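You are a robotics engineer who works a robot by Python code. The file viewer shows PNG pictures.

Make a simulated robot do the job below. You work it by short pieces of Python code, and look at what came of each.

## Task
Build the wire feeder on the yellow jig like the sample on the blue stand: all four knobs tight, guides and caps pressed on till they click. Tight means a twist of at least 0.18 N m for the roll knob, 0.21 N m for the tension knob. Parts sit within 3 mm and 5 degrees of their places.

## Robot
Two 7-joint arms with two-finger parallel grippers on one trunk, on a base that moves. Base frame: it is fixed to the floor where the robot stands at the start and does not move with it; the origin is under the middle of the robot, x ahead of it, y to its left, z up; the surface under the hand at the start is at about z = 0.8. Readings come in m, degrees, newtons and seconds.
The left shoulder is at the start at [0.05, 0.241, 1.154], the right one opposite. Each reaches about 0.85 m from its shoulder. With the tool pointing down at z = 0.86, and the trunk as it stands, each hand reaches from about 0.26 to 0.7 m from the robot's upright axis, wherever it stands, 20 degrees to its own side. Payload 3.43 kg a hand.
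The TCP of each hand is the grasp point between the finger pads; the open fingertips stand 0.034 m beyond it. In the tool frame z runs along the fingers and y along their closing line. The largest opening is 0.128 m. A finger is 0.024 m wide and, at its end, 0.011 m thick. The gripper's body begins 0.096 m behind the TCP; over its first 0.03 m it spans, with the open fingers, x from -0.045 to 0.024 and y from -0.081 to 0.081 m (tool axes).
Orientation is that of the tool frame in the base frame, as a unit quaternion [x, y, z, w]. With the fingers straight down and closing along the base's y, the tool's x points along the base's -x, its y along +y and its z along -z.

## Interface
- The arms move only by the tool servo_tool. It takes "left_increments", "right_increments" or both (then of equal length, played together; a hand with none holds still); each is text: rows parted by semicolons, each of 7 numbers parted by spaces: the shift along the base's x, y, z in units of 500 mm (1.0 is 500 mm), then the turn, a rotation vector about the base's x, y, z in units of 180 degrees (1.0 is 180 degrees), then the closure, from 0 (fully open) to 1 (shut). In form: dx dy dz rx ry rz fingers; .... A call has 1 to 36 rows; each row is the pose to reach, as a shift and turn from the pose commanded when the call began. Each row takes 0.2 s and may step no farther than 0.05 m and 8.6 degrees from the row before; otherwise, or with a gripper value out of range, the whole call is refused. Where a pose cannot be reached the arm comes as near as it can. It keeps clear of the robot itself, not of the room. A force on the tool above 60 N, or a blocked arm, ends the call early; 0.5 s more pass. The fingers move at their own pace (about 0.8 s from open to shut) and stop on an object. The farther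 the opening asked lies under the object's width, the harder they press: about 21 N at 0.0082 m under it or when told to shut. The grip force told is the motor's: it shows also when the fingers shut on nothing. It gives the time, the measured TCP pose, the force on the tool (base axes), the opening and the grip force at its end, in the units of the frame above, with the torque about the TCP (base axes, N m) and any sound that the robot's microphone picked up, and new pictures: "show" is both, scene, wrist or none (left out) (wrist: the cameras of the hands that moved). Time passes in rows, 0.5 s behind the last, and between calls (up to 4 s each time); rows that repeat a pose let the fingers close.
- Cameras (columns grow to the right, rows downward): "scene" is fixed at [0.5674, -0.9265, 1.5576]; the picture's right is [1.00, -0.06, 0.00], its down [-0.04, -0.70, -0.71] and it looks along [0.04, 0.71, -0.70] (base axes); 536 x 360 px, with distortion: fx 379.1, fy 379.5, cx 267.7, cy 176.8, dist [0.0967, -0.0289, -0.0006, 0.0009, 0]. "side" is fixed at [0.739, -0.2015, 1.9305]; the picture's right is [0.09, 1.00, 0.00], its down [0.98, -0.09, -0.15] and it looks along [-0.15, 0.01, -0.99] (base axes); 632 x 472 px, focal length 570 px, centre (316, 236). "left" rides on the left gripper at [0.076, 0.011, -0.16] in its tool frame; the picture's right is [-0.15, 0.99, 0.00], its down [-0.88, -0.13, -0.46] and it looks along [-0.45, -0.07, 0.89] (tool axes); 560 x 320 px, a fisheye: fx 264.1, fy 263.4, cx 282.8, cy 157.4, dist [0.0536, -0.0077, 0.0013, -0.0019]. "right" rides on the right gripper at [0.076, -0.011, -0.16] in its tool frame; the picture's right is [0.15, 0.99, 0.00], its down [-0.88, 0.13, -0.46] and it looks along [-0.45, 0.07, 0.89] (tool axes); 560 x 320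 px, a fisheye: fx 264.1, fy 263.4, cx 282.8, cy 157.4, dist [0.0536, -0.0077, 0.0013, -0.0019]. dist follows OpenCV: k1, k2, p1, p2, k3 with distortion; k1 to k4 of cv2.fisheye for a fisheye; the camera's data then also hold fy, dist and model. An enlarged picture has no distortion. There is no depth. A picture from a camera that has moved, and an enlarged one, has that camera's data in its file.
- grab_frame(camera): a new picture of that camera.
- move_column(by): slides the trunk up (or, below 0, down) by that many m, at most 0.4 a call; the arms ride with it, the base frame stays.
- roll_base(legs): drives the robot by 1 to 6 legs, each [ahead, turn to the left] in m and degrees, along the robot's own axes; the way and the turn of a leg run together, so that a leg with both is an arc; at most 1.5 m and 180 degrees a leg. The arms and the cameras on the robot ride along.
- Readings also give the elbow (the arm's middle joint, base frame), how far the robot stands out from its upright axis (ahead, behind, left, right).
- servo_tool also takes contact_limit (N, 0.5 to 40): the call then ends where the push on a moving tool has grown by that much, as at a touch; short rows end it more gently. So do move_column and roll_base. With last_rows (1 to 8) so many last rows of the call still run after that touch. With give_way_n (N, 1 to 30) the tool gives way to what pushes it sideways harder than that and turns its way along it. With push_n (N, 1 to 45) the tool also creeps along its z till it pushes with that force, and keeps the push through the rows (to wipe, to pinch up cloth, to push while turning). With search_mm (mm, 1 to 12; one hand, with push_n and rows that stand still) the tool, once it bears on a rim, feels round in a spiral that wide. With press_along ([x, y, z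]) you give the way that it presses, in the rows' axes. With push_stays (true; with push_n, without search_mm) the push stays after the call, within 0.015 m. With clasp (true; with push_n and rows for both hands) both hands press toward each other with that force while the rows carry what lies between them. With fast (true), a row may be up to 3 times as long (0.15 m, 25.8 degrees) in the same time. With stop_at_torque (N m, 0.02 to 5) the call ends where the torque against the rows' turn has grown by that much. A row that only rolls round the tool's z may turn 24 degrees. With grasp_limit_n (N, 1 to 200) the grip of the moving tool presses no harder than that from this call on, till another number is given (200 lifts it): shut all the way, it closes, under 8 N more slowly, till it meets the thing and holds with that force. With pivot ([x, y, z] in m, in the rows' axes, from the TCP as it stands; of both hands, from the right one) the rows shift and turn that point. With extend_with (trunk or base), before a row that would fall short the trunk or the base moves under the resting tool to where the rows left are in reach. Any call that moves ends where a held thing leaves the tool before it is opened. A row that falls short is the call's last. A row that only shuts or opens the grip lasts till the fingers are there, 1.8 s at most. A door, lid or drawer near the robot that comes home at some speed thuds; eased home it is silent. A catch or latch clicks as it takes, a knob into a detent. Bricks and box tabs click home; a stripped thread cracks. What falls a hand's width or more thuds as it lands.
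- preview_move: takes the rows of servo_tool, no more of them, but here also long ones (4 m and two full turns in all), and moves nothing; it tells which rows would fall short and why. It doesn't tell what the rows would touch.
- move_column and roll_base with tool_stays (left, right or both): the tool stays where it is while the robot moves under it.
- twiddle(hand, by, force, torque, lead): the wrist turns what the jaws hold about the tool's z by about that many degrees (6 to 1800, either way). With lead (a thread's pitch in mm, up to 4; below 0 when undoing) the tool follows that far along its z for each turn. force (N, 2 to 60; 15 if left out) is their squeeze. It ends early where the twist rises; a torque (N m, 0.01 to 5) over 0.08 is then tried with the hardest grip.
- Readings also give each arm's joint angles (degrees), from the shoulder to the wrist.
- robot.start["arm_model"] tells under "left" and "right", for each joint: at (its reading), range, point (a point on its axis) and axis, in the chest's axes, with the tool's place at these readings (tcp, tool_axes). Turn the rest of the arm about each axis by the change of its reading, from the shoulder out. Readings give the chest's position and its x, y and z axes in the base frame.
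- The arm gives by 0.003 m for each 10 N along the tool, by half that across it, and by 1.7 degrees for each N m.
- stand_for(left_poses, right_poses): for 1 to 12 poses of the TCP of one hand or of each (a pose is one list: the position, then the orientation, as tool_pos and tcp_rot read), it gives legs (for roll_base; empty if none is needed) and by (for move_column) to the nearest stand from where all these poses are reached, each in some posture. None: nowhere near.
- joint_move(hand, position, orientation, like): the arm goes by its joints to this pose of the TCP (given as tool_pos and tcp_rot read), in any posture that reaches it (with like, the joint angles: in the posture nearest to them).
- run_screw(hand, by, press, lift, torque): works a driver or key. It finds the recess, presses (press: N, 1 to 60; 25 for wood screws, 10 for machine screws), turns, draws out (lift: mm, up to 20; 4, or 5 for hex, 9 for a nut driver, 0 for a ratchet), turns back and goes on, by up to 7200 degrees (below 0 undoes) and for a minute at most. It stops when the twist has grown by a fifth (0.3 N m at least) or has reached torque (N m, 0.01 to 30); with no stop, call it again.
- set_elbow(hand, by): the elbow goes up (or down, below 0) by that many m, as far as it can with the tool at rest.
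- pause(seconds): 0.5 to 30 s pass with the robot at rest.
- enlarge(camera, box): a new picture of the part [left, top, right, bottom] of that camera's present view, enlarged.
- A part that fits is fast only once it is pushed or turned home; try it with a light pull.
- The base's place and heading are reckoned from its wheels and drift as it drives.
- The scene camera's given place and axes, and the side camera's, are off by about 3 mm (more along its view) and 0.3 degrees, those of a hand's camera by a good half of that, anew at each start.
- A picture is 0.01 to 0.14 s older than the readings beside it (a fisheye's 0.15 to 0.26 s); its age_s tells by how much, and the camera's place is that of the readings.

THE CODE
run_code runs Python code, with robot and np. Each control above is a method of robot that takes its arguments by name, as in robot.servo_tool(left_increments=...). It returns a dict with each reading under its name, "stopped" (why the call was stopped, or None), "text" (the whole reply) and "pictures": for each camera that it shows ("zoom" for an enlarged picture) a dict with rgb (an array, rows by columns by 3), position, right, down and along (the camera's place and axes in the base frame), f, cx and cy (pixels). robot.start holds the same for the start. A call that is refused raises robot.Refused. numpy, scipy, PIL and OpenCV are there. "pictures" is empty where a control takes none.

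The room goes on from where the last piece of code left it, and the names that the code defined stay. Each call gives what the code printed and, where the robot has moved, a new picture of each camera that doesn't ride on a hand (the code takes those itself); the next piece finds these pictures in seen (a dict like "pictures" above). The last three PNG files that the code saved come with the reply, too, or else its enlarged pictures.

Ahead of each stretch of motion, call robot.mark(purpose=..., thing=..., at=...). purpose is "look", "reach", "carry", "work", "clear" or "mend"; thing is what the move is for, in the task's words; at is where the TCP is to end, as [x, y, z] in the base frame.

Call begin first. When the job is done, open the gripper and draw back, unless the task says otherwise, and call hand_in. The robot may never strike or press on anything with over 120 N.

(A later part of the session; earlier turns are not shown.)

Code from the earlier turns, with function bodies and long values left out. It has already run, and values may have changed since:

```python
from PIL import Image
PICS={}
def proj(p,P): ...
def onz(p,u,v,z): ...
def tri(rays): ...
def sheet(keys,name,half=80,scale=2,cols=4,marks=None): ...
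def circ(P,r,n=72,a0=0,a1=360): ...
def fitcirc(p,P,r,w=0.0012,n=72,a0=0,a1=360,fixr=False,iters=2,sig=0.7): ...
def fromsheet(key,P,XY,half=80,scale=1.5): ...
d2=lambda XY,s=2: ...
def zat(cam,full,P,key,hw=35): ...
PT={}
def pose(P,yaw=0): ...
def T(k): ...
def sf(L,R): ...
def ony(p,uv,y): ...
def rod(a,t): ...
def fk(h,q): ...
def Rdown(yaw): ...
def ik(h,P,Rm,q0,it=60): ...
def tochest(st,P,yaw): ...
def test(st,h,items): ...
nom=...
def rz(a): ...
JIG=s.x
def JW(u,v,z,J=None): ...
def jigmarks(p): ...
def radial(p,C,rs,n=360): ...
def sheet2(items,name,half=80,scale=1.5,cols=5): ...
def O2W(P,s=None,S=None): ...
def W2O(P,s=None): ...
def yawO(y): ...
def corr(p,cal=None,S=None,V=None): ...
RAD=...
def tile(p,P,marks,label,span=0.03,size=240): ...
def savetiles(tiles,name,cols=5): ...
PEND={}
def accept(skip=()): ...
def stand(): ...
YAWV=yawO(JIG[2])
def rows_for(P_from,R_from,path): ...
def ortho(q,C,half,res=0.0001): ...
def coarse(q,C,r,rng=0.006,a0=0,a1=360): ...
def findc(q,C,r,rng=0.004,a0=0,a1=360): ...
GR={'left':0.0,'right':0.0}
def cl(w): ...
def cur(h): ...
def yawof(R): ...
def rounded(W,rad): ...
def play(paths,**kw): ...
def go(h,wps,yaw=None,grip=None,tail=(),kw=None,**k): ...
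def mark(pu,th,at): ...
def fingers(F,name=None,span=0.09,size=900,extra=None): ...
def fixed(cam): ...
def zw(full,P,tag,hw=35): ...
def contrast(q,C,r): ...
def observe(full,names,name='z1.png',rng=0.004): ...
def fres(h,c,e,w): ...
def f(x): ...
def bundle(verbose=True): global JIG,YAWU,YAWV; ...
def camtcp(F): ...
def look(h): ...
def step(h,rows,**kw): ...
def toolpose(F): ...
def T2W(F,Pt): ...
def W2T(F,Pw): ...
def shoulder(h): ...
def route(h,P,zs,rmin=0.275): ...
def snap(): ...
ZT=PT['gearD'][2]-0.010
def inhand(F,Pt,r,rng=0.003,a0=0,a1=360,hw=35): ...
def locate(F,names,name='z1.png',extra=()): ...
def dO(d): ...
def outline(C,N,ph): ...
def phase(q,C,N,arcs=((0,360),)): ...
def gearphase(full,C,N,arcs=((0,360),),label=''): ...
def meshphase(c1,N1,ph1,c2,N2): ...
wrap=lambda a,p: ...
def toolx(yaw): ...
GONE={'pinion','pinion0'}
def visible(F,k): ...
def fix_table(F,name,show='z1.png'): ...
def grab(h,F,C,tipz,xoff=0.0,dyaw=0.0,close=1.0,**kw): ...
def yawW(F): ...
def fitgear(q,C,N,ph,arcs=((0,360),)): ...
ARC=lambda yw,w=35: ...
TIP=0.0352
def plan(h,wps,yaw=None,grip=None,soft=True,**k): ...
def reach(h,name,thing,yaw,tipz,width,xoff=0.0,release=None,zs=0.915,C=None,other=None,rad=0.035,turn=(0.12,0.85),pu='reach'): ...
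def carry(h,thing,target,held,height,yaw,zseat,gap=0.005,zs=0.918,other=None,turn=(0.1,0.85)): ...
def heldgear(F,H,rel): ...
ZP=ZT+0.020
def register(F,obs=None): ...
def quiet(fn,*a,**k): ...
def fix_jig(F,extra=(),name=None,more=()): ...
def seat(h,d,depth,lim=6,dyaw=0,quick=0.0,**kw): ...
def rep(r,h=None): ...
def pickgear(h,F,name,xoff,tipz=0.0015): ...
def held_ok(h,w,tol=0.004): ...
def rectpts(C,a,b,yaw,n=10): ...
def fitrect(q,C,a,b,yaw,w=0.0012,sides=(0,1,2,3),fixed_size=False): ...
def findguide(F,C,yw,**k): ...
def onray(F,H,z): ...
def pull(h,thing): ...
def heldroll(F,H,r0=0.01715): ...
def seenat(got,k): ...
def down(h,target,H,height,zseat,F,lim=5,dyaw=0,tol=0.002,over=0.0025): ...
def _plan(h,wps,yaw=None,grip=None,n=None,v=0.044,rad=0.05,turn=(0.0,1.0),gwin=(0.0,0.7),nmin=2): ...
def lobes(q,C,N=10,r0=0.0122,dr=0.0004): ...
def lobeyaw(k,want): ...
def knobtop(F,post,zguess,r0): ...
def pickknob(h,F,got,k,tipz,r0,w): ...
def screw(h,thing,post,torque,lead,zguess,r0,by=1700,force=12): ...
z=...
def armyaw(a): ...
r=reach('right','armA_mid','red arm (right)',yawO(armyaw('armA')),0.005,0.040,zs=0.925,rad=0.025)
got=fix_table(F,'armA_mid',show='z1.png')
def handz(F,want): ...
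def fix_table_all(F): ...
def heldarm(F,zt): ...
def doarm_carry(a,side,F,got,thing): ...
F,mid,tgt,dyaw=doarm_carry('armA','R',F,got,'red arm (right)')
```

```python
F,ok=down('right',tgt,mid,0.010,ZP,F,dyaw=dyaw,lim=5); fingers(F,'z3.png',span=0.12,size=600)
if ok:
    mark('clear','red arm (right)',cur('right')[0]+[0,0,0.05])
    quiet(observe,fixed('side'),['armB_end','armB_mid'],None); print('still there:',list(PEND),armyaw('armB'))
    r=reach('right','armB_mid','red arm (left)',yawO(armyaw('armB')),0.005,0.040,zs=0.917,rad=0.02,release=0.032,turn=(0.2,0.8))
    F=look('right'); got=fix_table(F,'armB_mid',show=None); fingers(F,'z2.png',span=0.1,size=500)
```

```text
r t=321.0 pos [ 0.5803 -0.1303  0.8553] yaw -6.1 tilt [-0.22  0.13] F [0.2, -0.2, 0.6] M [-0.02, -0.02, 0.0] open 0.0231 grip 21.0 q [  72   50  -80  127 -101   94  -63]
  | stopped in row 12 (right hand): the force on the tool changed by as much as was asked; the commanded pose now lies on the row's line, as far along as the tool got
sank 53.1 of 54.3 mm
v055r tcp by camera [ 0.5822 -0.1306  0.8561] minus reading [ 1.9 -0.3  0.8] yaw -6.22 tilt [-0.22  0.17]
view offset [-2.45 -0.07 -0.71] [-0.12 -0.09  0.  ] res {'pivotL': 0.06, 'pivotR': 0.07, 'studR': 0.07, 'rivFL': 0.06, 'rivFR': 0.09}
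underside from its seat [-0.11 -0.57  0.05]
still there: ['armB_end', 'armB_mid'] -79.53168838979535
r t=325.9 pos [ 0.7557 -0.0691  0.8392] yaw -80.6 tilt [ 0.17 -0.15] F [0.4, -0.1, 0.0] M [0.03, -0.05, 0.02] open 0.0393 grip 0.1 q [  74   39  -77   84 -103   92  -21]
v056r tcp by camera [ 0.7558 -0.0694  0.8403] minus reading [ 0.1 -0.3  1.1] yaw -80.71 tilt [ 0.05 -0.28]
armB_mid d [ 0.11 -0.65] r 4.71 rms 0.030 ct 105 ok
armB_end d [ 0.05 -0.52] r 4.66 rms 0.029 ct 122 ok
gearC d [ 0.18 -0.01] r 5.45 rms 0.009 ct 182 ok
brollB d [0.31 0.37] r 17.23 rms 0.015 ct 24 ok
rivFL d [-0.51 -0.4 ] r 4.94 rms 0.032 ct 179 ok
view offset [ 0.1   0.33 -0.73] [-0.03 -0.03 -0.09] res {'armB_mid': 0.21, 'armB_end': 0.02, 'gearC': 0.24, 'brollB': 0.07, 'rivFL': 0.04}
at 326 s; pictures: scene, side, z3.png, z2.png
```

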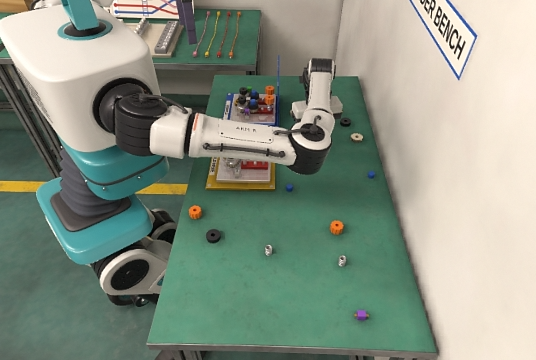

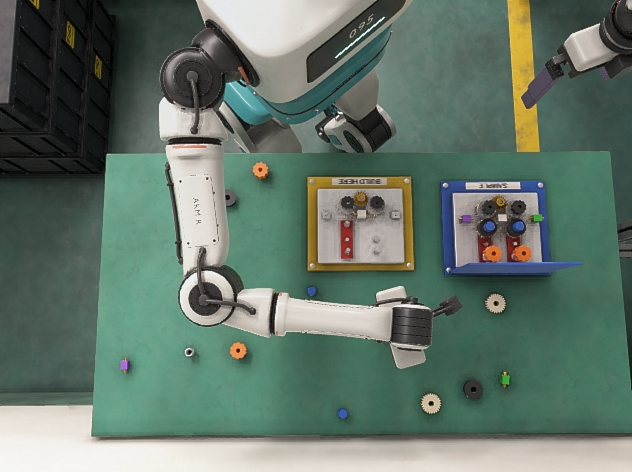

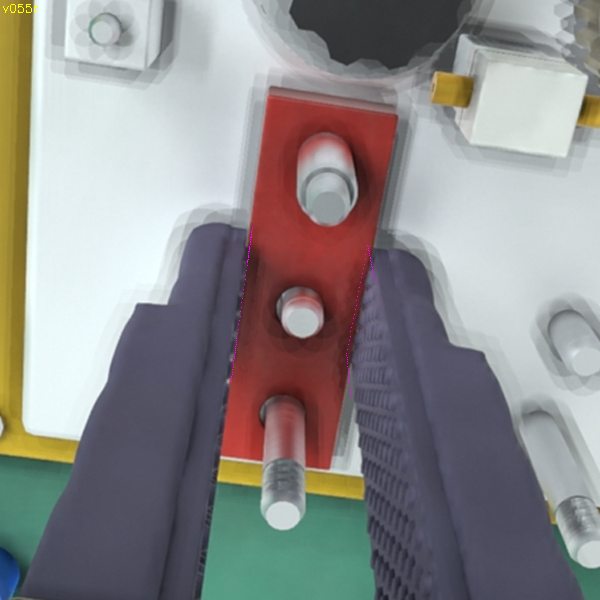

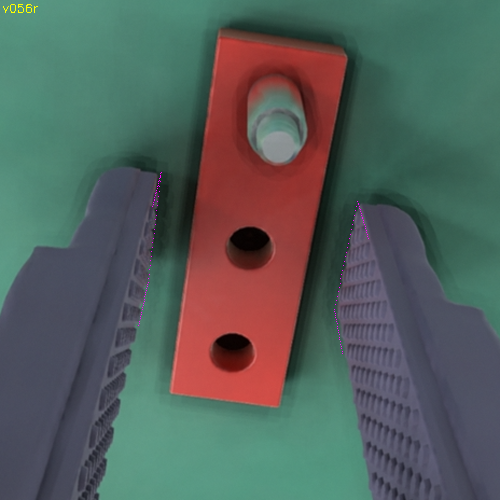

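```python
F,mid,tgt,dyaw=doarm_carry('armB','L',F,got,'red arm (left)')
assert np.linalg.norm((tgt-T2W(F,mid+[0,0,0.010]))[:2])<0.004 and abs(dyaw)<2
F,ok=down('right',tgt,mid,0.010,ZP,F,dyaw=dyaw,lim=5); fingers(F,'z3.png',span=0.12,size=600)
```

```text
last step [-0.04 -0.29 -3.75]
r t=326.8 pos [ 0.7555 -0.0704  0.8345] yaw -80.6 tilt [ 0.1  -0.24] F [-0.4, 0.0, 0.1] M [-0.02, -0.01, 0.01] open 0.0232 grip 21.0 q [  73   39  -77   84 -103   91  -21]
v057r tcp by camera [ 0.7544 -0.0716  0.8354] minus reading [-1.1 -1.2  0.9] yaw -80.67 tilt [ 0.01 -0.36]
hand z 0.8353 (readings 0.8351) from ['gearC', 'brollB', 'rivFL']
holes [ 0.77  0.12 26.61] [-23.11   0.12  26.61] axle tip [30.42  0.56 -3.09] spacing 23.89
r t=331.1 pos [ 0.5884 -0.0749  0.9078] yaw -6.1 tilt [-0.48 -0.32] F [0.5, -0.1, -0.4] M [0.01, 0.04, 0.01] open 0.0232 grip 21.1 q [ 79  39 -76 117 -94 100 -62]
v058r tcp by camera [ 0.5874 -0.0759  0.9084] minus reading [-1.  -1.   0.6] yaw -6.17 tilt [-0.37 -0.35]
view offset [-0.75  1.06  0.46] [-0.06 -0.01 -0.09] res {'pivotR': 0.04, 'studR': 0.07, 'rivFR': 0.06}
holes [ 1.05  0.04 26.62] [-23.01   0.07  26.62] axle tip [30.63  0.02 -3.08] spacing 24.06
to go [ 0.902   0.335  -6.7178] turn 0.5331555063558797
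r t=333.1 pos [ 0.5888 -0.0741  0.8893] yaw -5.3 tilt [-0.23 -0.1 ] F [0.4, -1.0, 0.6] M [-0.01, -0.03, 0.01] open 0.0232 grip 21.4 q [ 77  40 -78 117 -97  98 -64]
  | stopped in row 7 (right hand): the force on the tool changed by as much as was asked; the commanded pose now lies on the row's line, as far along as the tool got
sank 18.5 of 55.8 mm
v059r tcp by camera [ 0.5884 -0.0748  0.8884] minus reading [-0.4 -0.7 -0.9] yaw -5.43 tilt [-0.38  0.03]
view offset [-0.32  0.71  0.49] [-0.13 -0.06 -0.04] res {'pivotR': 0.09, 'studL': 0.02, 'studR': 0.09, 'rivFR': 0.1}
underside from its seat [ 0.71  0.72 33.43]
at 333 s; pictures: scene, side, z1.png, z2.png, z3.png
```

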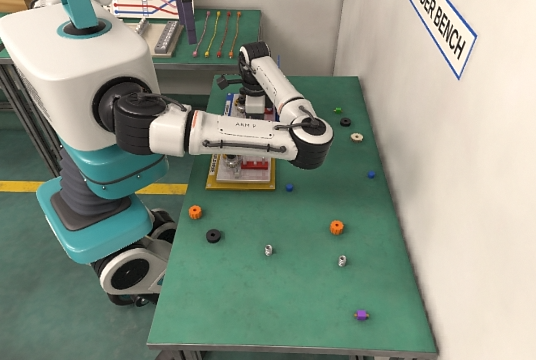

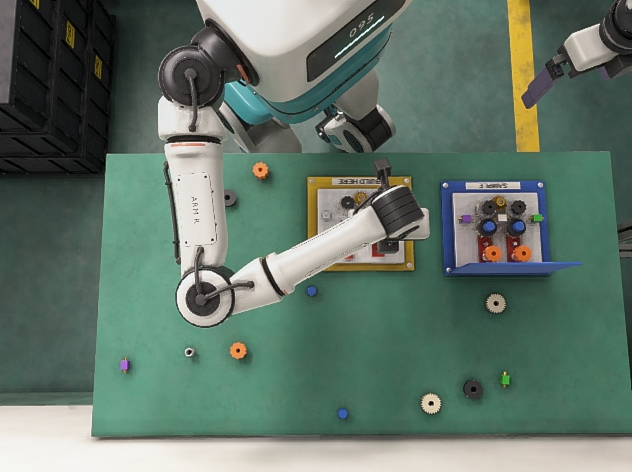

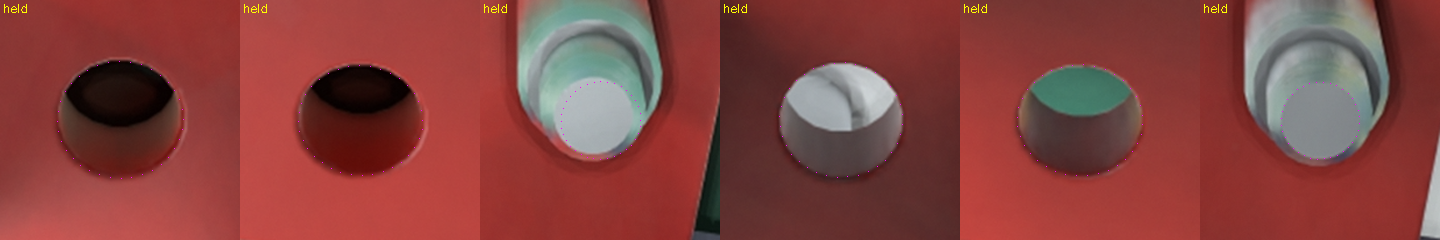

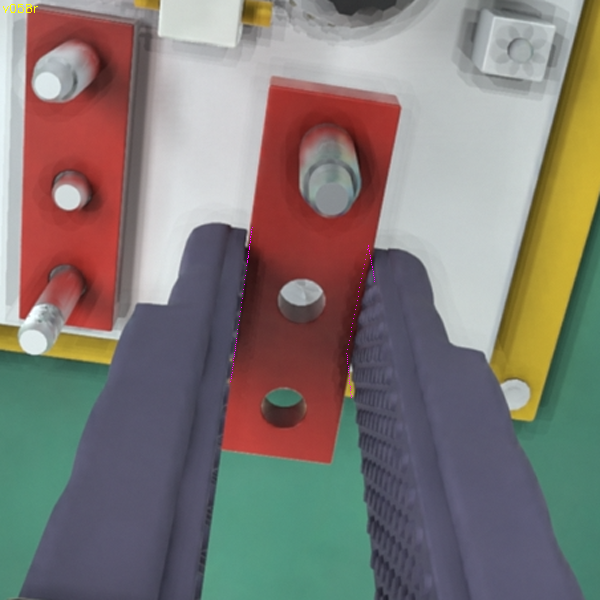

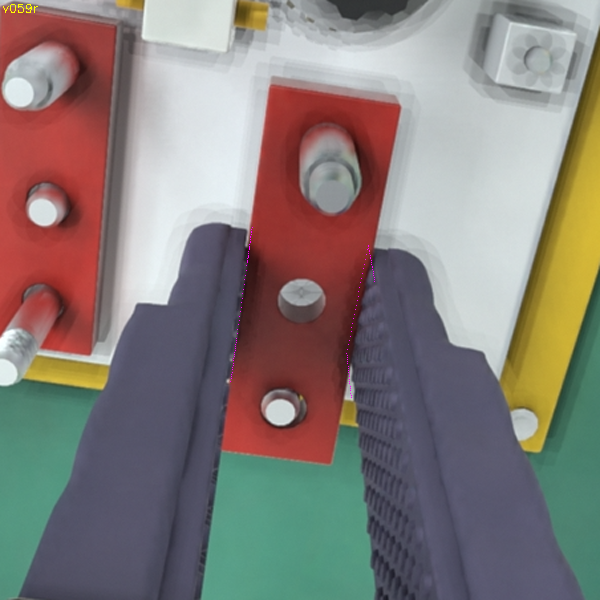

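```python
zt=mid[2]; Hm,He,Ht,tl=heldarm(F,zt); savetiles(tl,'z1.png')
print('end hole from stud',(T2W(F,He)-PT['studL'])*1e3,'mid hole from pivot',(T2W(F,Hm)-PT['pivotL'])*1e3)
v=Ht-Hm; print('pitch in the fingers %.1f deg'%np.degrees((v[0]-0.0296)/0.040))
p=zw(fixed('scene'),JW(0.045,0.028,0.855),'t',22); Image.fromarray(tile(p,JW(0.045,0.028,0.855),[],'scene',span=0.11,size=500)).save('z2.png')
Lf=look('left'); p=zw(Lf,JW(0.045,0.028,0.855),'t',35); Image.fromarray(tile(p,JW(0.045,0.028,0.855),[],'left',span=0.11,size=500)).save('z3.png')
```

```text
holes [ 1.07  0.05 26.63] [-22.94   0.06  26.63] axle tip [32.24 -2.72 -3.06] spacing 24.01
end hole from stud [ 0.7211  0.7482 -3.2624] mid hole from pivot [ 0.6978  0.5481 26.8557]
pitch in the fingers 2.3 deg
v060l tcp by camera [0.3992 0.2391 1.0792] minus reading [ 0.1  1.6 -1.4] yaw 14.99 tilt [0.12 0.29]
at 333 s; pictures: z1.png, z2.png, z3.png
```

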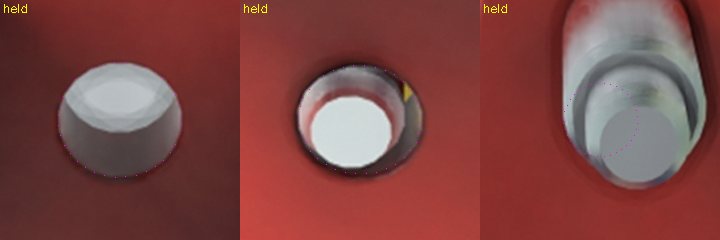

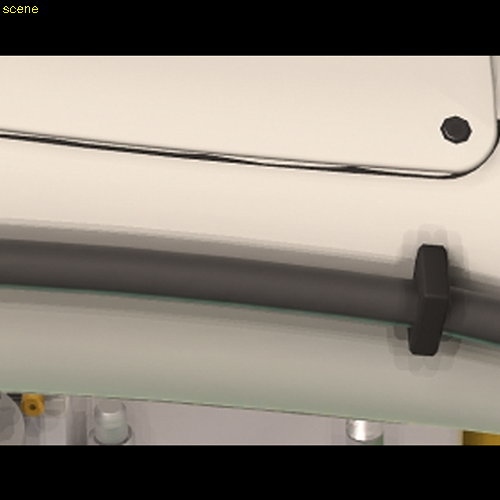

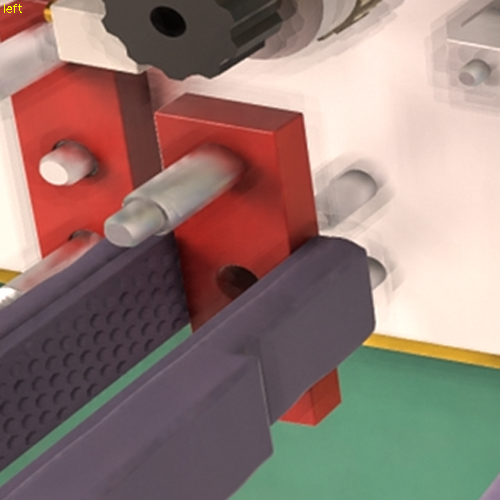

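```python
mark('carry','red arm (left)',cur('right')[0]-[0,0,0.0334])
tgt=JW(0.060,0.028,PT['studL'][2]); mid=(Hm+He)/2
F,ok=down('right',tgt,mid,0.010,ZP,F,lim=5); fingers(F,'z3.png',span=0.12,size=600)
```

```text
r t=335.7 pos [ 0.587  -0.0745  0.8557] yaw -5.3 tilt [-0.23  0.01] F [0.3, -0.4, -0.1] M [0.05, 0.0, 0.02] open 0.0232 grip 20.9 q [  73   40  -80  117 -102   95  -64]
  | stopped in row 9 (right hand): the force on the tool changed by as much as was asked; the commanded pose now lies on the row's line, as far along as the tool got
sank 33.6 of 35.9 mm
v061r tcp by camera [ 0.5871 -0.0756  0.8557] minus reading [ 0.1 -1.1 -0. ] yaw -5.48 tilt [-0.32 -0.03]
view offset [-0.31  0.29 -0.98] [-0.08 -0.04  0.02] res {'pivotL': 0.05, 'pivotR': 0.06, 'studL': 0.06, 'studR': 0.05, 'rivFR': 0.07}
underside from its seat [-0.72 -0.42 -0.8 ]
at 336 s; pictures: scene, side, z3.png
```

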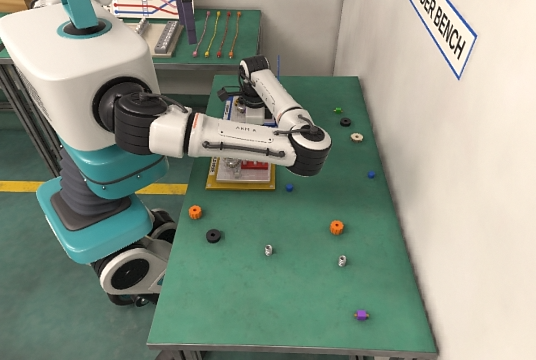

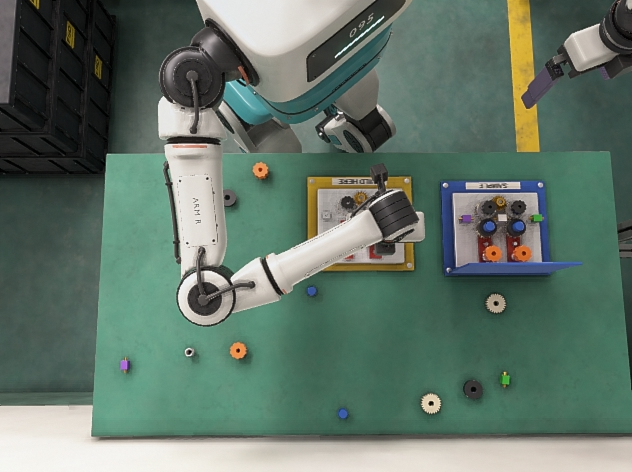

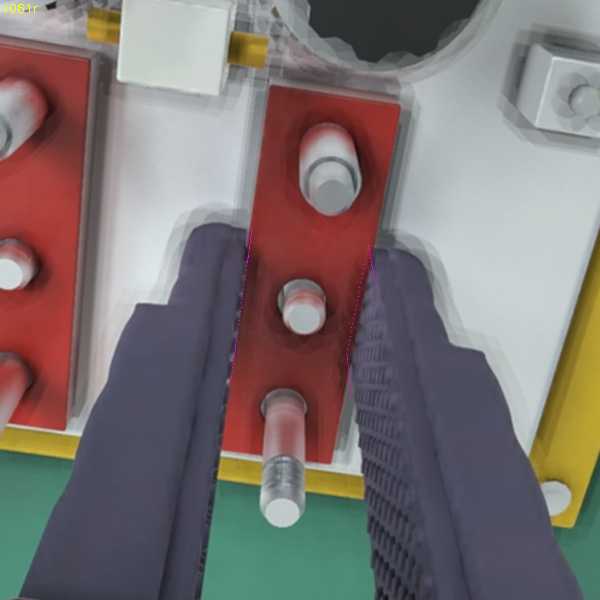

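```python
mark('clear','red arm (left)',cur('right')[0]+[0,0,0.05])
YS=-60.0
r=reach('right','springB','spring (left)',YS,0.011,0.032,zs=0.917,rad=0.02,release=0.032,turn=(0.15,0.8))
F=look('right'); got=fix_table_all(F)
p=zw(F,PT['springB'],'spring'); q=corr(p); tl=[tile(p,PT['springB'],np.vstack([proj(q,circ(PT['springB'],r_,48)) for r_ in(0.0052,0.0075)]),'spring',span=0.03,size=600)]
for k in('sd_springB','sd_springA'):
    q=corr(PICS[k]); C=PT[k[3:]]; tl.append(tile(PICS[k],C,np.vstack([proj(q,circ(C,r_,48)) for r_ in(0.0052,0.0075)]),k,span=0.03,size=600))
savetiles(tl,'z1.png')
```

```text
r t=340.2 pos [ 0.7629 -0.4547  0.8454] yaw -60.1 tilt [0. 0.] F [-0.9, 0.2, 0.2] M [-0.01, 0.02, 0.03] open 0.032 grip 0.0 q [ 66 100 -80 104 -89  75 -81]
v062r tcp by camera [ 0.7615 -0.4561  0.8451] minus reading [-1.4 -1.4 -0.3] yaw -60.33 tilt [-0.01 -0.05]
oknobB d [ 0.26 -0.49] r 4.38 rms 0.006 ct 83 ok
view offset [-0.24  0.45  0.02] [0.01 0.   0.01] res {'oknobB': 0.0}
at 340 s; pictures: scene, side, z1.png
```

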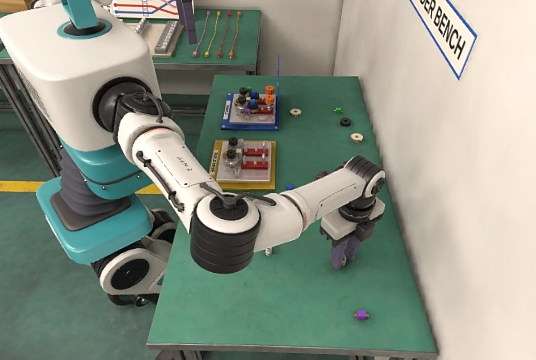

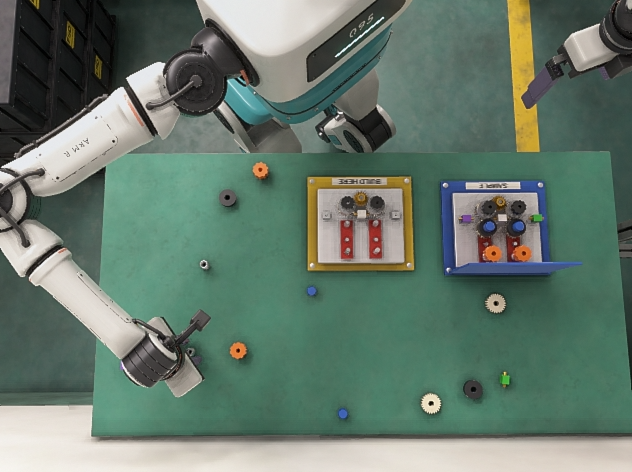

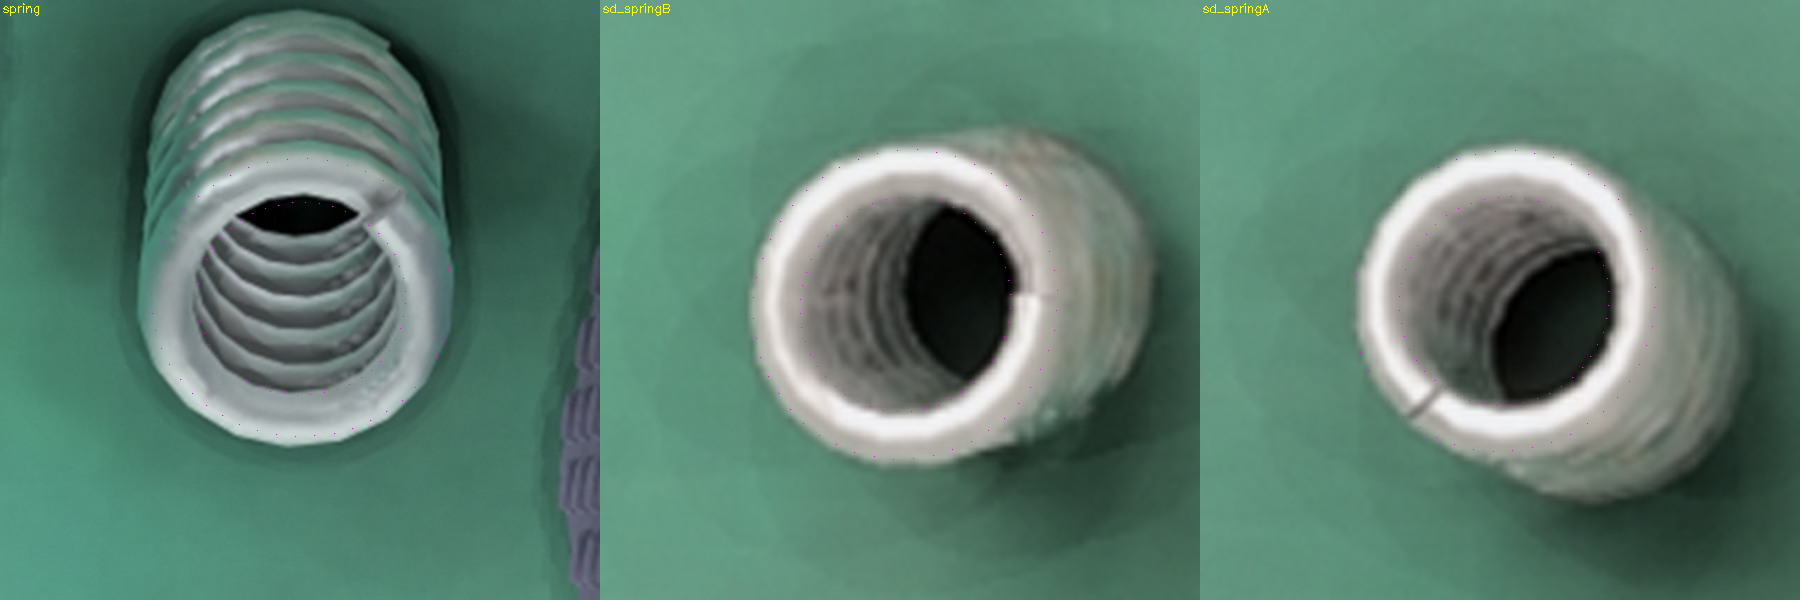

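```python
def findspring(F,C):
    p=zw(F,C,'spring'); q=corr(p); yw=yawW(F)
    Ci,ri,rms=findc(q,C,0.0051,0.003)
    Co,_,rms2,_=fitcirc(q,Ci,0.0079,w=0.0006,n=30,a0=yw-55,a1=yw+55,fixr=True)
    print('spring inner',np.round(W2T(F,Ci)*1e3,2),'r %.2f rms %.2f'%(ri*1e3,rms),'outer',np.round(W2T(F,Co)*1e3,2),'rms %.2f'%rms2)
    return Ci,Co,tile(p,Ci,np.vstack([proj(q,circ(Ci,ri,48)),proj(q,circ(Co,0.0079,30,yw-55,yw+55))]),'spring',span=0.03,size=400)
SPH=PT['springB'][2]-ZT
def dospring(F,k,side,thing,yaw):
    Ci,Co,t0=findspring(F,PT[k]); print('from the map',(Ci-PT[k])*1e3)
    grab('right',F,Ci,0.008); GONE.add(k); held_ok('right',0.0145)
    F=look('right'); zt=handz(F,ZT+0.008+TIP)-PT[k][2]; Ci,Co,t1=findspring(F,T2W(F,[0,0,zt])); H=W2T(F,Ci); H[1]=0
    r=carry('right',thing,PT['stud'+side],H,SPH,yaw,ZP+0.010,zs=0.926,turn=(0.1,0.75)); held_ok('right',0.0145)
    F=look('right'); fix_jig(F); Ci,Co,t2=findspring(F,T2W(F,H)); H=W2T(F,Ci); H[1]=0; savetiles([t0,t1,t2],'z1.png')
    print('to go',(PT['stud'+side]-T2W(F,H+[0,0,SPH]))*1e3)
    return F,H
F,HELD=dospring(F,'springB','L','spring (left)',YS)
```

```text
spring inner [ 0.33  0.51 23.6 ] r 5.21 rms 0.03 outer [ 0.06  0.58 23.6 ] rms 0.02
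from the map [-0.3299 -0.0085  0.    ]
last step [ 0.27  0.53 -3.1 ]
r t=341.1 pos [ 0.7631 -0.4549  0.8415] yaw -60.1 tilt [0. 0.] F [0.5, 0.7, 0.7] M [0.01, 0.01, 0.01] open 0.0155 grip 20.9 q [ 65 100 -81 103 -89  75 -81]
v063r tcp by camera [ 0.7631 -0.4555  0.8416] minus reading [-0.  -0.6  0.1] yaw -60.19 tilt [0.06 0.  ]
hand z 0.8416 (readings 0.8416) from ['oknobB']
spring inner [ 0.89  0.13 20.02] r 5.20 rms 0.03 outer [ 0.63  0.21 20.02] rms 0.03
r t=344.9 pos [ 0.611  -0.0775  0.9126] yaw -60.1 tilt [0. 0.] F [0.1, -0.4, -0.3] M [-0.01, -0.01, 0.02] open 0.0155 grip 21.1 q [ 78  41 -74 115 -95 101 -13]
v064r tcp by camera [ 0.6106 -0.0782  0.9117] minus reading [-0.4 -0.7 -0.9] yaw -60.29 tilt [ 0.1  -0.01]
dropped studL 4.39
view offset [0.02 0.15 0.9 ] [-0.07  0.1  -0.02] res {'pivotL': 0.03, 'pivotR': 0.06, 'rivFL': 0.03, 'rivNR': 0.05}
spring inner [ 0.83 -0.04 20.02] r 5.12 rms 0.04 outer [ 0.66  0.07 20.02] rms 0.03
to go [ 0.3423  0.2215 -4.3945]
at 345 s; pictures: scene, side, z1.png
```

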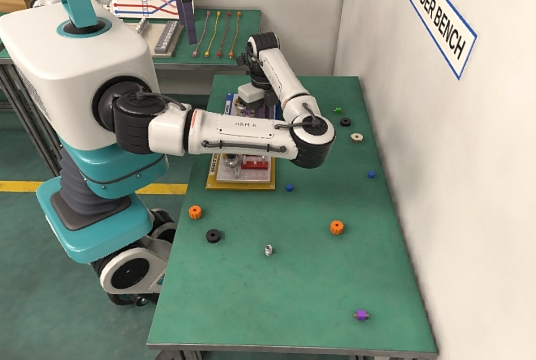

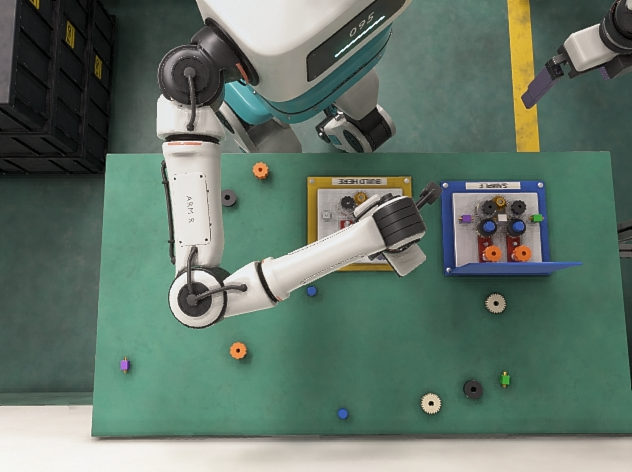

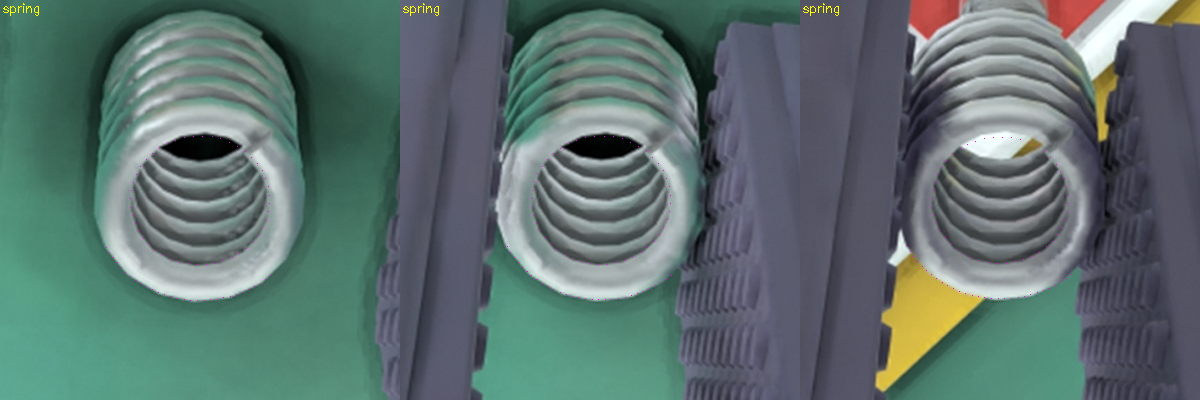

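```python
F,ok=down('right',PT['studL'],HELD,SPH,ZP+0.010,F,lim=4); fingers(F,'z3.png',span=0.06,size=500)
if ok:
    mark('clear','spring (left)',cur('right')[0]+[0,0,0.05])
    r=reach('right','springA','spring (right)',YS,0.011,0.032,zs=0.917,rad=0.02,release=0.024)
    F=look('right'); got=fix_table_all(F); fingers(F,'z2.png',span=0.06,size=500)
```

```text
r t=347.8 pos [ 0.6124 -0.0771  0.8705] yaw -60.1 tilt [0. 0.] F [0.5, 0.6, -0.4] M [0.01, 0.01, 0.04] open 0.0155 grip 21.0 q [  74   41  -77  114 -100   96  -14]
  | stopped in row 10 (right hand): the force on the tool changed by as much as was asked; the commanded pose now lies on the row's line, as far along as the tool got
sank 42.1 of 43.5 mm
v065r tcp by camera [ 0.6109 -0.079   0.8698] minus reading [-1.5 -1.9 -0.7] yaw -60.24 tilt [-0.   -0.01]
view offset [0.08 1.34 0.82] [-0.08  0.04 -0.07] res {'pivotR': 0.05, 'studL': 0.08, 'rivFL': 0.07, 'rivNR': 0.05}
underside from its seat [ 0.07  0.04 -0.88]
r t=351.9 pos [ 0.5946 -0.4134  0.846 ] yaw -60.1 tilt [ 0.04 -0.16] F [-1.0, -0.5, 0.2] M [-0.01, 0.05, 0.03] open 0.0316 grip 0.0 q [  67  117  -90  142 -100   69  -59]
v066r tcp by camera [ 0.5954 -0.4156  0.8448] minus reading [ 0.8 -2.2 -1.2] yaw -60.07 tilt [ 0.11 -0.23]
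capA d [-0.52 -1.5 ] r 7.81 rms 0.013 ct 42 ok
oknobB d [-0.78 -0.01] r 4.29 rms 0.006 ct 82 ok
view offset [-0.78  0.45  1.38] [ 0.06  0.02 -0.15] res {'capA': 0.02, 'oknobB': 0.02}
at 352 s; pictures: scene, side, z3.png, z2.png
```

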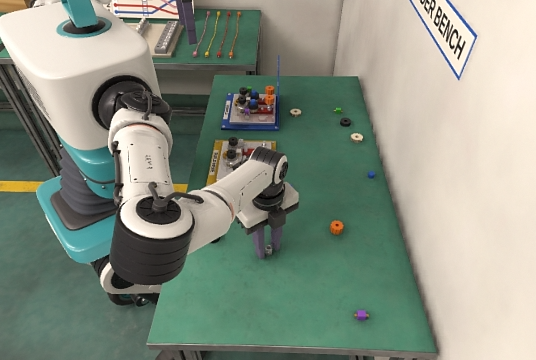

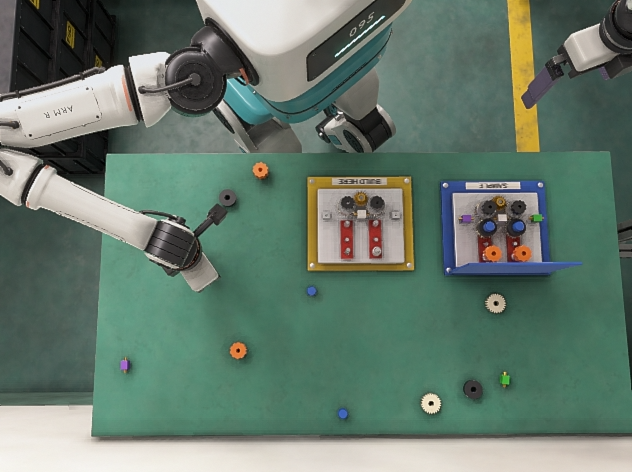

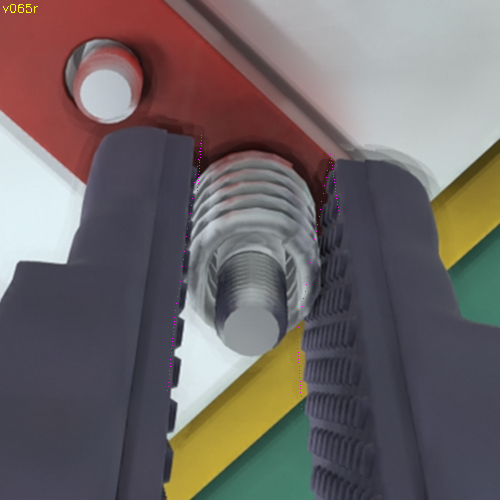

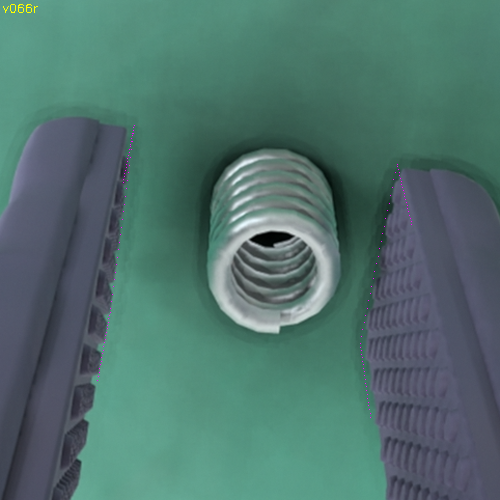

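```python
_route=route
def route(h,P,zs,rmin=0.275):
    W=_route(h,P,zs,rmin); A=cur(h)[0]; S=shoulder(h)[:2]; ra=np.linalg.norm(A[:2]-S)
    if ra<0.25 and A[2]<0.86 and A[1]<-0.25 and zs>A[2]:
        m=S+(A[:2]-S)/ra*0.262; W[0]=[m[0],m[1],zs]
    return W
F,HELD=dospring(F,'springA','R','spring (right)',YS)
assert np.linalg.norm((PT['studR']-T2W(F,HELD+[0,0,SPH]))[:2])<0.004
F,ok=down('right',PT['studR'],HELD,SPH,ZP+0.010,F,lim=4); fingers(F,'z3.png',span=0.06,size=500)
```

```text
spring inner [-0.02  2.8  24.41] r 5.04 rms 0.05 outer [-0.08  2.93 24.41] rms 0.02
from the map [0.116  0.3824 0.    ]
last step [ 2.46  1.35 -4.09]
r t=352.8 pos [ 0.5984 -0.4128  0.841 ] yaw -60.1 tilt [ 0.04 -0.16] F [0.1, -0.1, 0.2] M [-0.02, 0.02, 0.05] open 0.015 grip 20.5 q [  67  116  -90  141 -100   69  -58]
v067r tcp by camera [ 0.5971 -0.4143  0.8412] minus reading [-1.3 -1.5  0.2] yaw -60.16 tilt [ 0.09 -0.13]
hand z 0.8413 (readings 0.8413) from ['oknobB']
spring inner [-0.06 -0.06 19.53] r 5.00 rms 0.05 outer [-0.19  0.07 19.53] rms 0.02
r t=356.1 pos [ 0.6024 -0.133   0.9122] yaw -59.7 tilt [0. 0.] F [0.2, 0.9, 0.3] M [0.04, 0.0, -0.03] open 0.015 grip 21.0 q [ 75  51 -72 125 -94 101 -13]
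v068r tcp by camera [ 0.6027 -0.1342  0.9129] minus reading [ 0.3 -1.2  0.7] yaw -59.76 tilt [-0.03  0.04]
dropped studR 5.07
view offset [0.56 0.57 0.73] [-0.05  0.04 -0.11] res {'pivotL': 0.03, 'pivotR': 0.05, 'studL': 0.02, 'rivFL': 0.03, 'rivNR': 0.03}
spring inner [ 0.8   0.07 19.53] r 5.02 rms 0.04 outer [ 0.92  0.16 19.53] rms 0.07
to go [ 1.8803  0.1402 -5.9768]
r t=359.1 pos [ 0.6051 -0.1336  0.8718] yaw -59.7 tilt [0. 0.] F [-0.5, 1.2, -0.1] M [0.0, 0.04, -0.04] open 0.015 grip 21.0 q [  70   52  -75  124 -100   96  -15]
  | stopped in row 11 (right hand): the force on the tool changed by as much as was asked; the commanded pose now lies on the row's line, as far along as the tool got
sank 40.4 of 45.1 mm
v069r tcp by camera [ 0.6051 -0.1348  0.8713] minus reading [-0.  -1.2 -0.5] yaw -59.84 tilt [-0.01 -0.04]
view offset [-0.33  1.36 -0.69] [-0.05  0.02 -0.01] res {'pivotL': 0.03, 'studL': 0.05, 'studR': 0.06, 'rivFL': 0.04, 'rivNR': 0.04}
underside from its seat [-0.26  0.12 -0.41]
at 359 s; pictures: scene, side, z1.png, z3.png
```

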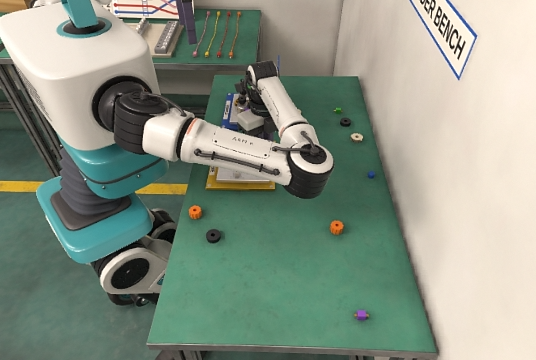

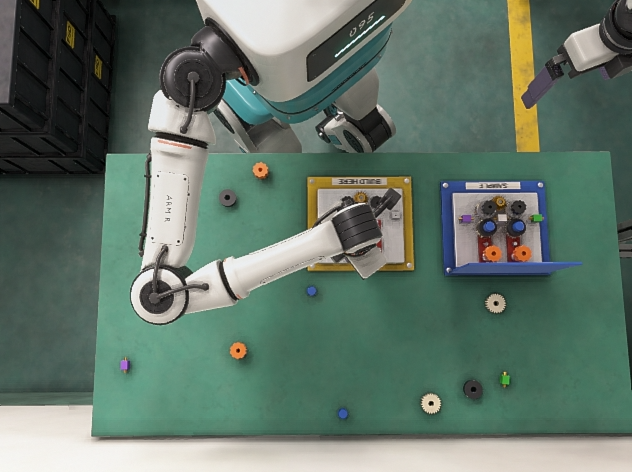

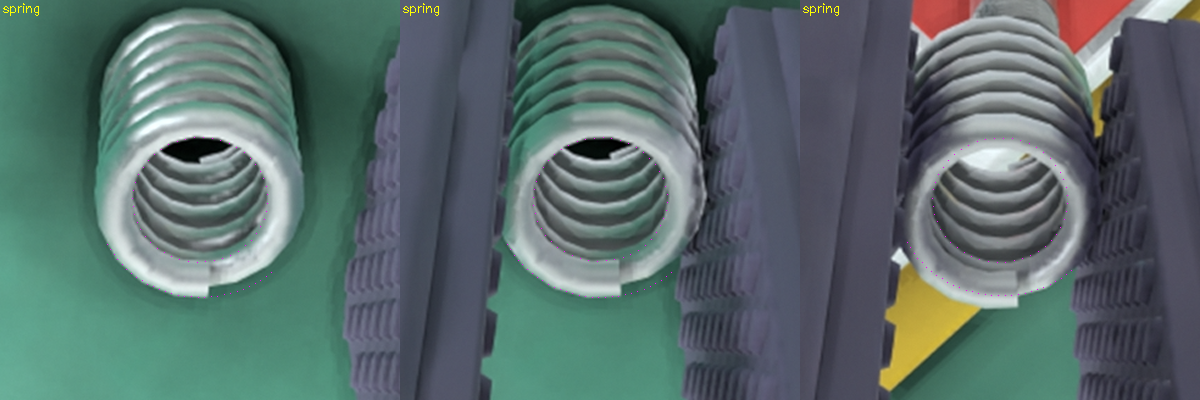

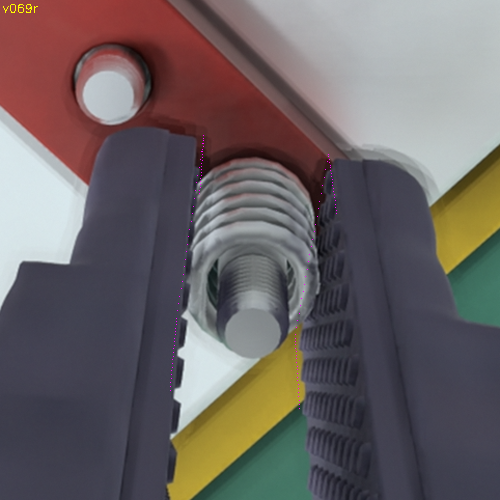

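```python
assert ok
mark('clear','spring (right)',cur('right')[0]+[0,0,0.05])
yk=lobeyaw('oknobB',-50); print(yk)
r=reach('right','oknobB','tension knob (left)',yk,0.012,0.046,zs=0.917,rad=0.02,release=0.024)
F=look('right'); got=fix_table(F,'oknobB',show=None); fingers(F,'z2.png',span=0.06,size=500)
```

```text
-44.89361866377923
r t=363.1 pos [ 0.7693 -0.361   0.8455] yaw -45.0 tilt [0. 0.] F [0.4, -0.6, 0.0] M [0.01, 0.0, 0.01] open 0.0462 grip 0.2 q [ 60  88 -70 105 -94  80 -82]
v070r tcp by camera [ 0.7678 -0.3614  0.8463] minus reading [-1.5 -0.4  0.8] yaw -45.15 tilt [ 0.02 -0.  ]
oknobB d [-0.59  0.45] r 4.34 rms 0.010 ct 56 ok
capB d [-0.26  1.36] r 7.86 rms 0.014 ct 41 ok
view offset [ 0.86 -0.49 -0.7 ] [-0.02  0.   -0.07] res {'oknobB': 0.01, 'capB': 0.01}
at 363 s; pictures: scene, side, z2.png
```

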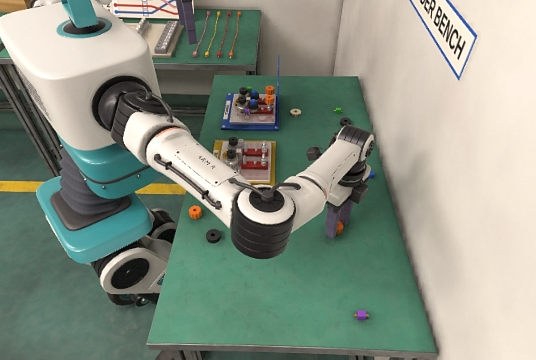

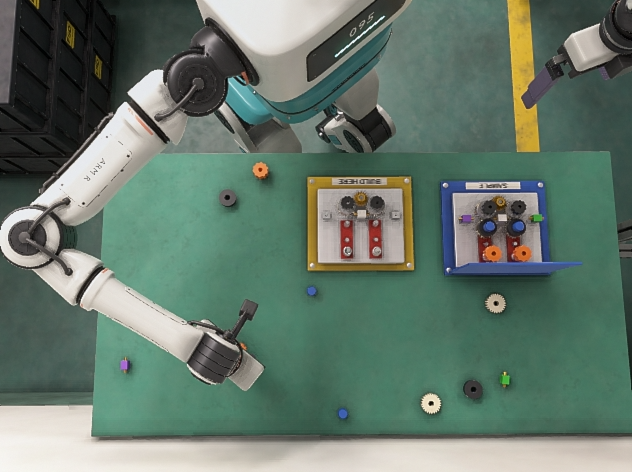

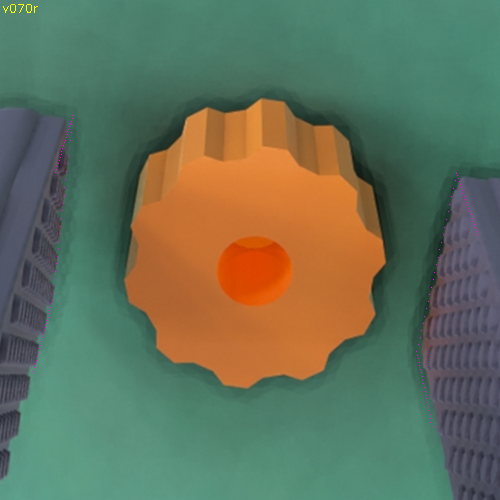

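```python
OKH=0.024
HELD=pickknob('right',F,got,'oknobB',0.010,0.0043,0.029)
r=carry('right','tension knob (left)',PT['studL'],HELD,OKH,-10.0,ZP+0.034,zs=0.928,turn=(0.15,0.85)); held_ok('right',0.029)
F=look('right'); fix_jig(F); HELD,t2=inhand(F,HELD,0.0043)
d=PT['studL']-T2W(F,HELD+[0,0,OKH]); print('to go',d*1e3); assert np.linalg.norm(d[:2])<0.004
r=seat('right',dO(d),-d[2]+0.012,lim=3.5)
F=look('right'); fix_jig(F); H2,t2=inhand(F,HELD,0.0043); e=(T2W(F,H2+[0,0,OKH])-PT['studL']); print('underside from the tip',e*1e3); fingers(F,'z2.png',span=0.06,size=500)
```

```text
last step [ 0.05  0.48 -1.6 ]
r t=364.2 pos [ 0.7691 -0.3593  0.844 ] yaw -45.0 tilt [0. 0.] F [0.0, 0.0, 0.4] M [-0.01, 0.01, 0.01] open 0.0291 grip 20.7 q [ 60  87 -70 105 -94  80 -82]
v071r tcp by camera [ 0.7691 -0.362   0.8428] minus reading [ 0.  -2.7 -1.2] yaw -45.06 tilt [-0.05 -0.  ]
held at [-0.29 -0.05 20.63] r 4.32 rms 0.010 ct 56
r t=367.6 pos [ 0.6097 -0.0793  0.9152] yaw -10.1 tilt [-0.1   0.12] F [-0.3, -0.9, 0.4] M [-0.01, -0.01, 0.01] open 0.0291 grip 21.2 q [ 79  42 -76 115 -94 100 -62]
v072r tcp by camera [ 0.6098 -0.0797  0.9149] minus reading [ 0.1 -0.4 -0.3] yaw -10.21 tilt [-0.04  0.17]
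view offset [-0.88  0.44  0.73] [-0.09 -0.05 -0.01] res {'pivotL': 0.02, 'pivotR': 0.06, 'studR': 0.09, 'rivFR': 0.08}
held at [-0.28 -0.04 20.63] r 4.36 rms 0.007 ct 58
to go [ 0.834   2.1663 -5.6368]
r t=369.2 pos [ 0.6093 -0.0761  0.9027] yaw -10.0 tilt [-0.11  0.01] F [0.4, -0.5, 1.3] M [-0.09, 0.01, 0.0] open 0.0291 grip 21.0 q [ 78  41 -77 115 -96  99 -63]
  | stopped in row 5 (right hand): the force on the tool changed by as much as was asked; the commanded pose now lies on the row's line, as far along as the tool got
sank 12.5 of 17.6 mm
v073r tcp by camera [ 0.6101 -0.079   0.9024] minus reading [ 0.8 -2.9 -0.3] yaw -10.10 tilt [-0.03  0.03]
view offset [-0.17  1.94 -0.08] [-0.05 -0.03 -0.07] res {'pivotL': 0.05, 'pivotR': 0.04, 'studR': 0.09, 'rivFR': 0.06}
held at [-0.23 -0.02 20.63] r 4.36 rms 0.009 ct 62
underside from the tip [-0.0781 -0.0335 -7.791 ]
at 369 s; pictures: scene, side, z2.png
```

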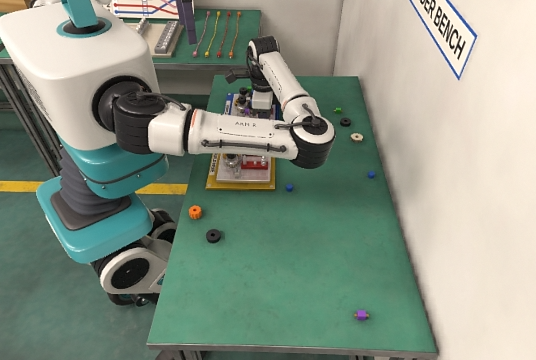

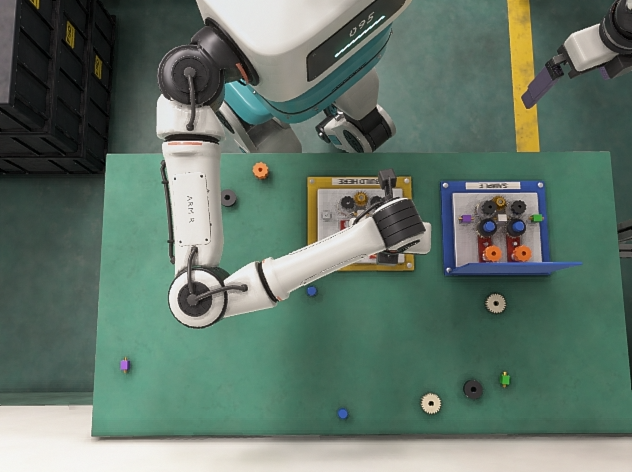

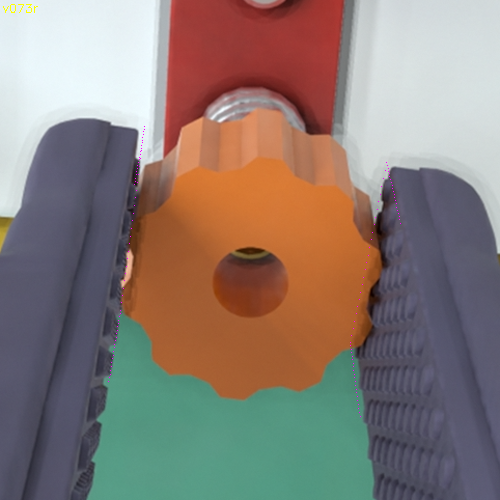

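```python
r,z=screw('right','tension knob (left)',PT['studL'],0.265,1.25,ZT+0.079,0.0043)
if not r['stopped'] and ZT+0.0765<z<ZT+0.0812 and 'heard' not in r['text']:
    r,z=screw('right','tension knob (left)',PT['studL'],0.265,1.25,ZT+0.078,0.0043,by=800)
print(r['right_elbow'],r['chest position'])
```

```text
r t=430.7 pos [ 0.6086 -0.0769  0.8974] yaw 139.3 tilt [0.8  0.19] F [0.6, 0.7, -0.4] M [-0.02, 0.02, -0.03] open 0.0454 grip 0.0 q [  64   37  -61  116 -105  110  146]
  | fingers rolled: 1110.0
  | strokes: 7
v074r tcp by camera [ 0.6109 -0.0775  0.8989] minus reading [ 2.3 -0.6  1.5] yaw 139.25 tilt [0.73 0.18]
view offset [-0.65 -0.69 -1.91] [ 0.08 -0.02 -0.15] res {'pivotR': 0.01, 'studR': 0.07, 'rivFR': 0.04, 'rivNR': 0.02}
knob top 78.49 mm above table, miss 0.03, r 4.35 rms 0.010
r t=473.3 pos [ 0.61   -0.0774  0.8962] yaw -162.6 tilt [ 0.58 -0.03] F [0.3, 0.7, 0.2] M [-0.02, -0.01, 0.02] open 0.0451 grip 0.0 q [  66   38  -64  115 -103  108   88]
  | fingers rolled: 311.0
  | strokes: 5
  | stopped: the twist at the wrist rose to the torque asked for
v075r tcp by camera [ 0.6095 -0.0776  0.8965] minus reading [-0.5 -0.2  0.3] yaw -162.64 tilt [ 0.55 -0.03]
dropped studL 2.76
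view offset [ 0.54  0.22 -0.23] [ 0.01 -0.01 -0.08] res {'rivFL': 0.01, 'rivFR': 0.01}
knob top 77.78 mm above table, miss 0.15, r 4.34 rms 0.006
[0.6689, -0.3587, 1.0505] [0.1932, -0.1809, 1.1424]
at 473 s; pictures: scene, side, z2.png
```

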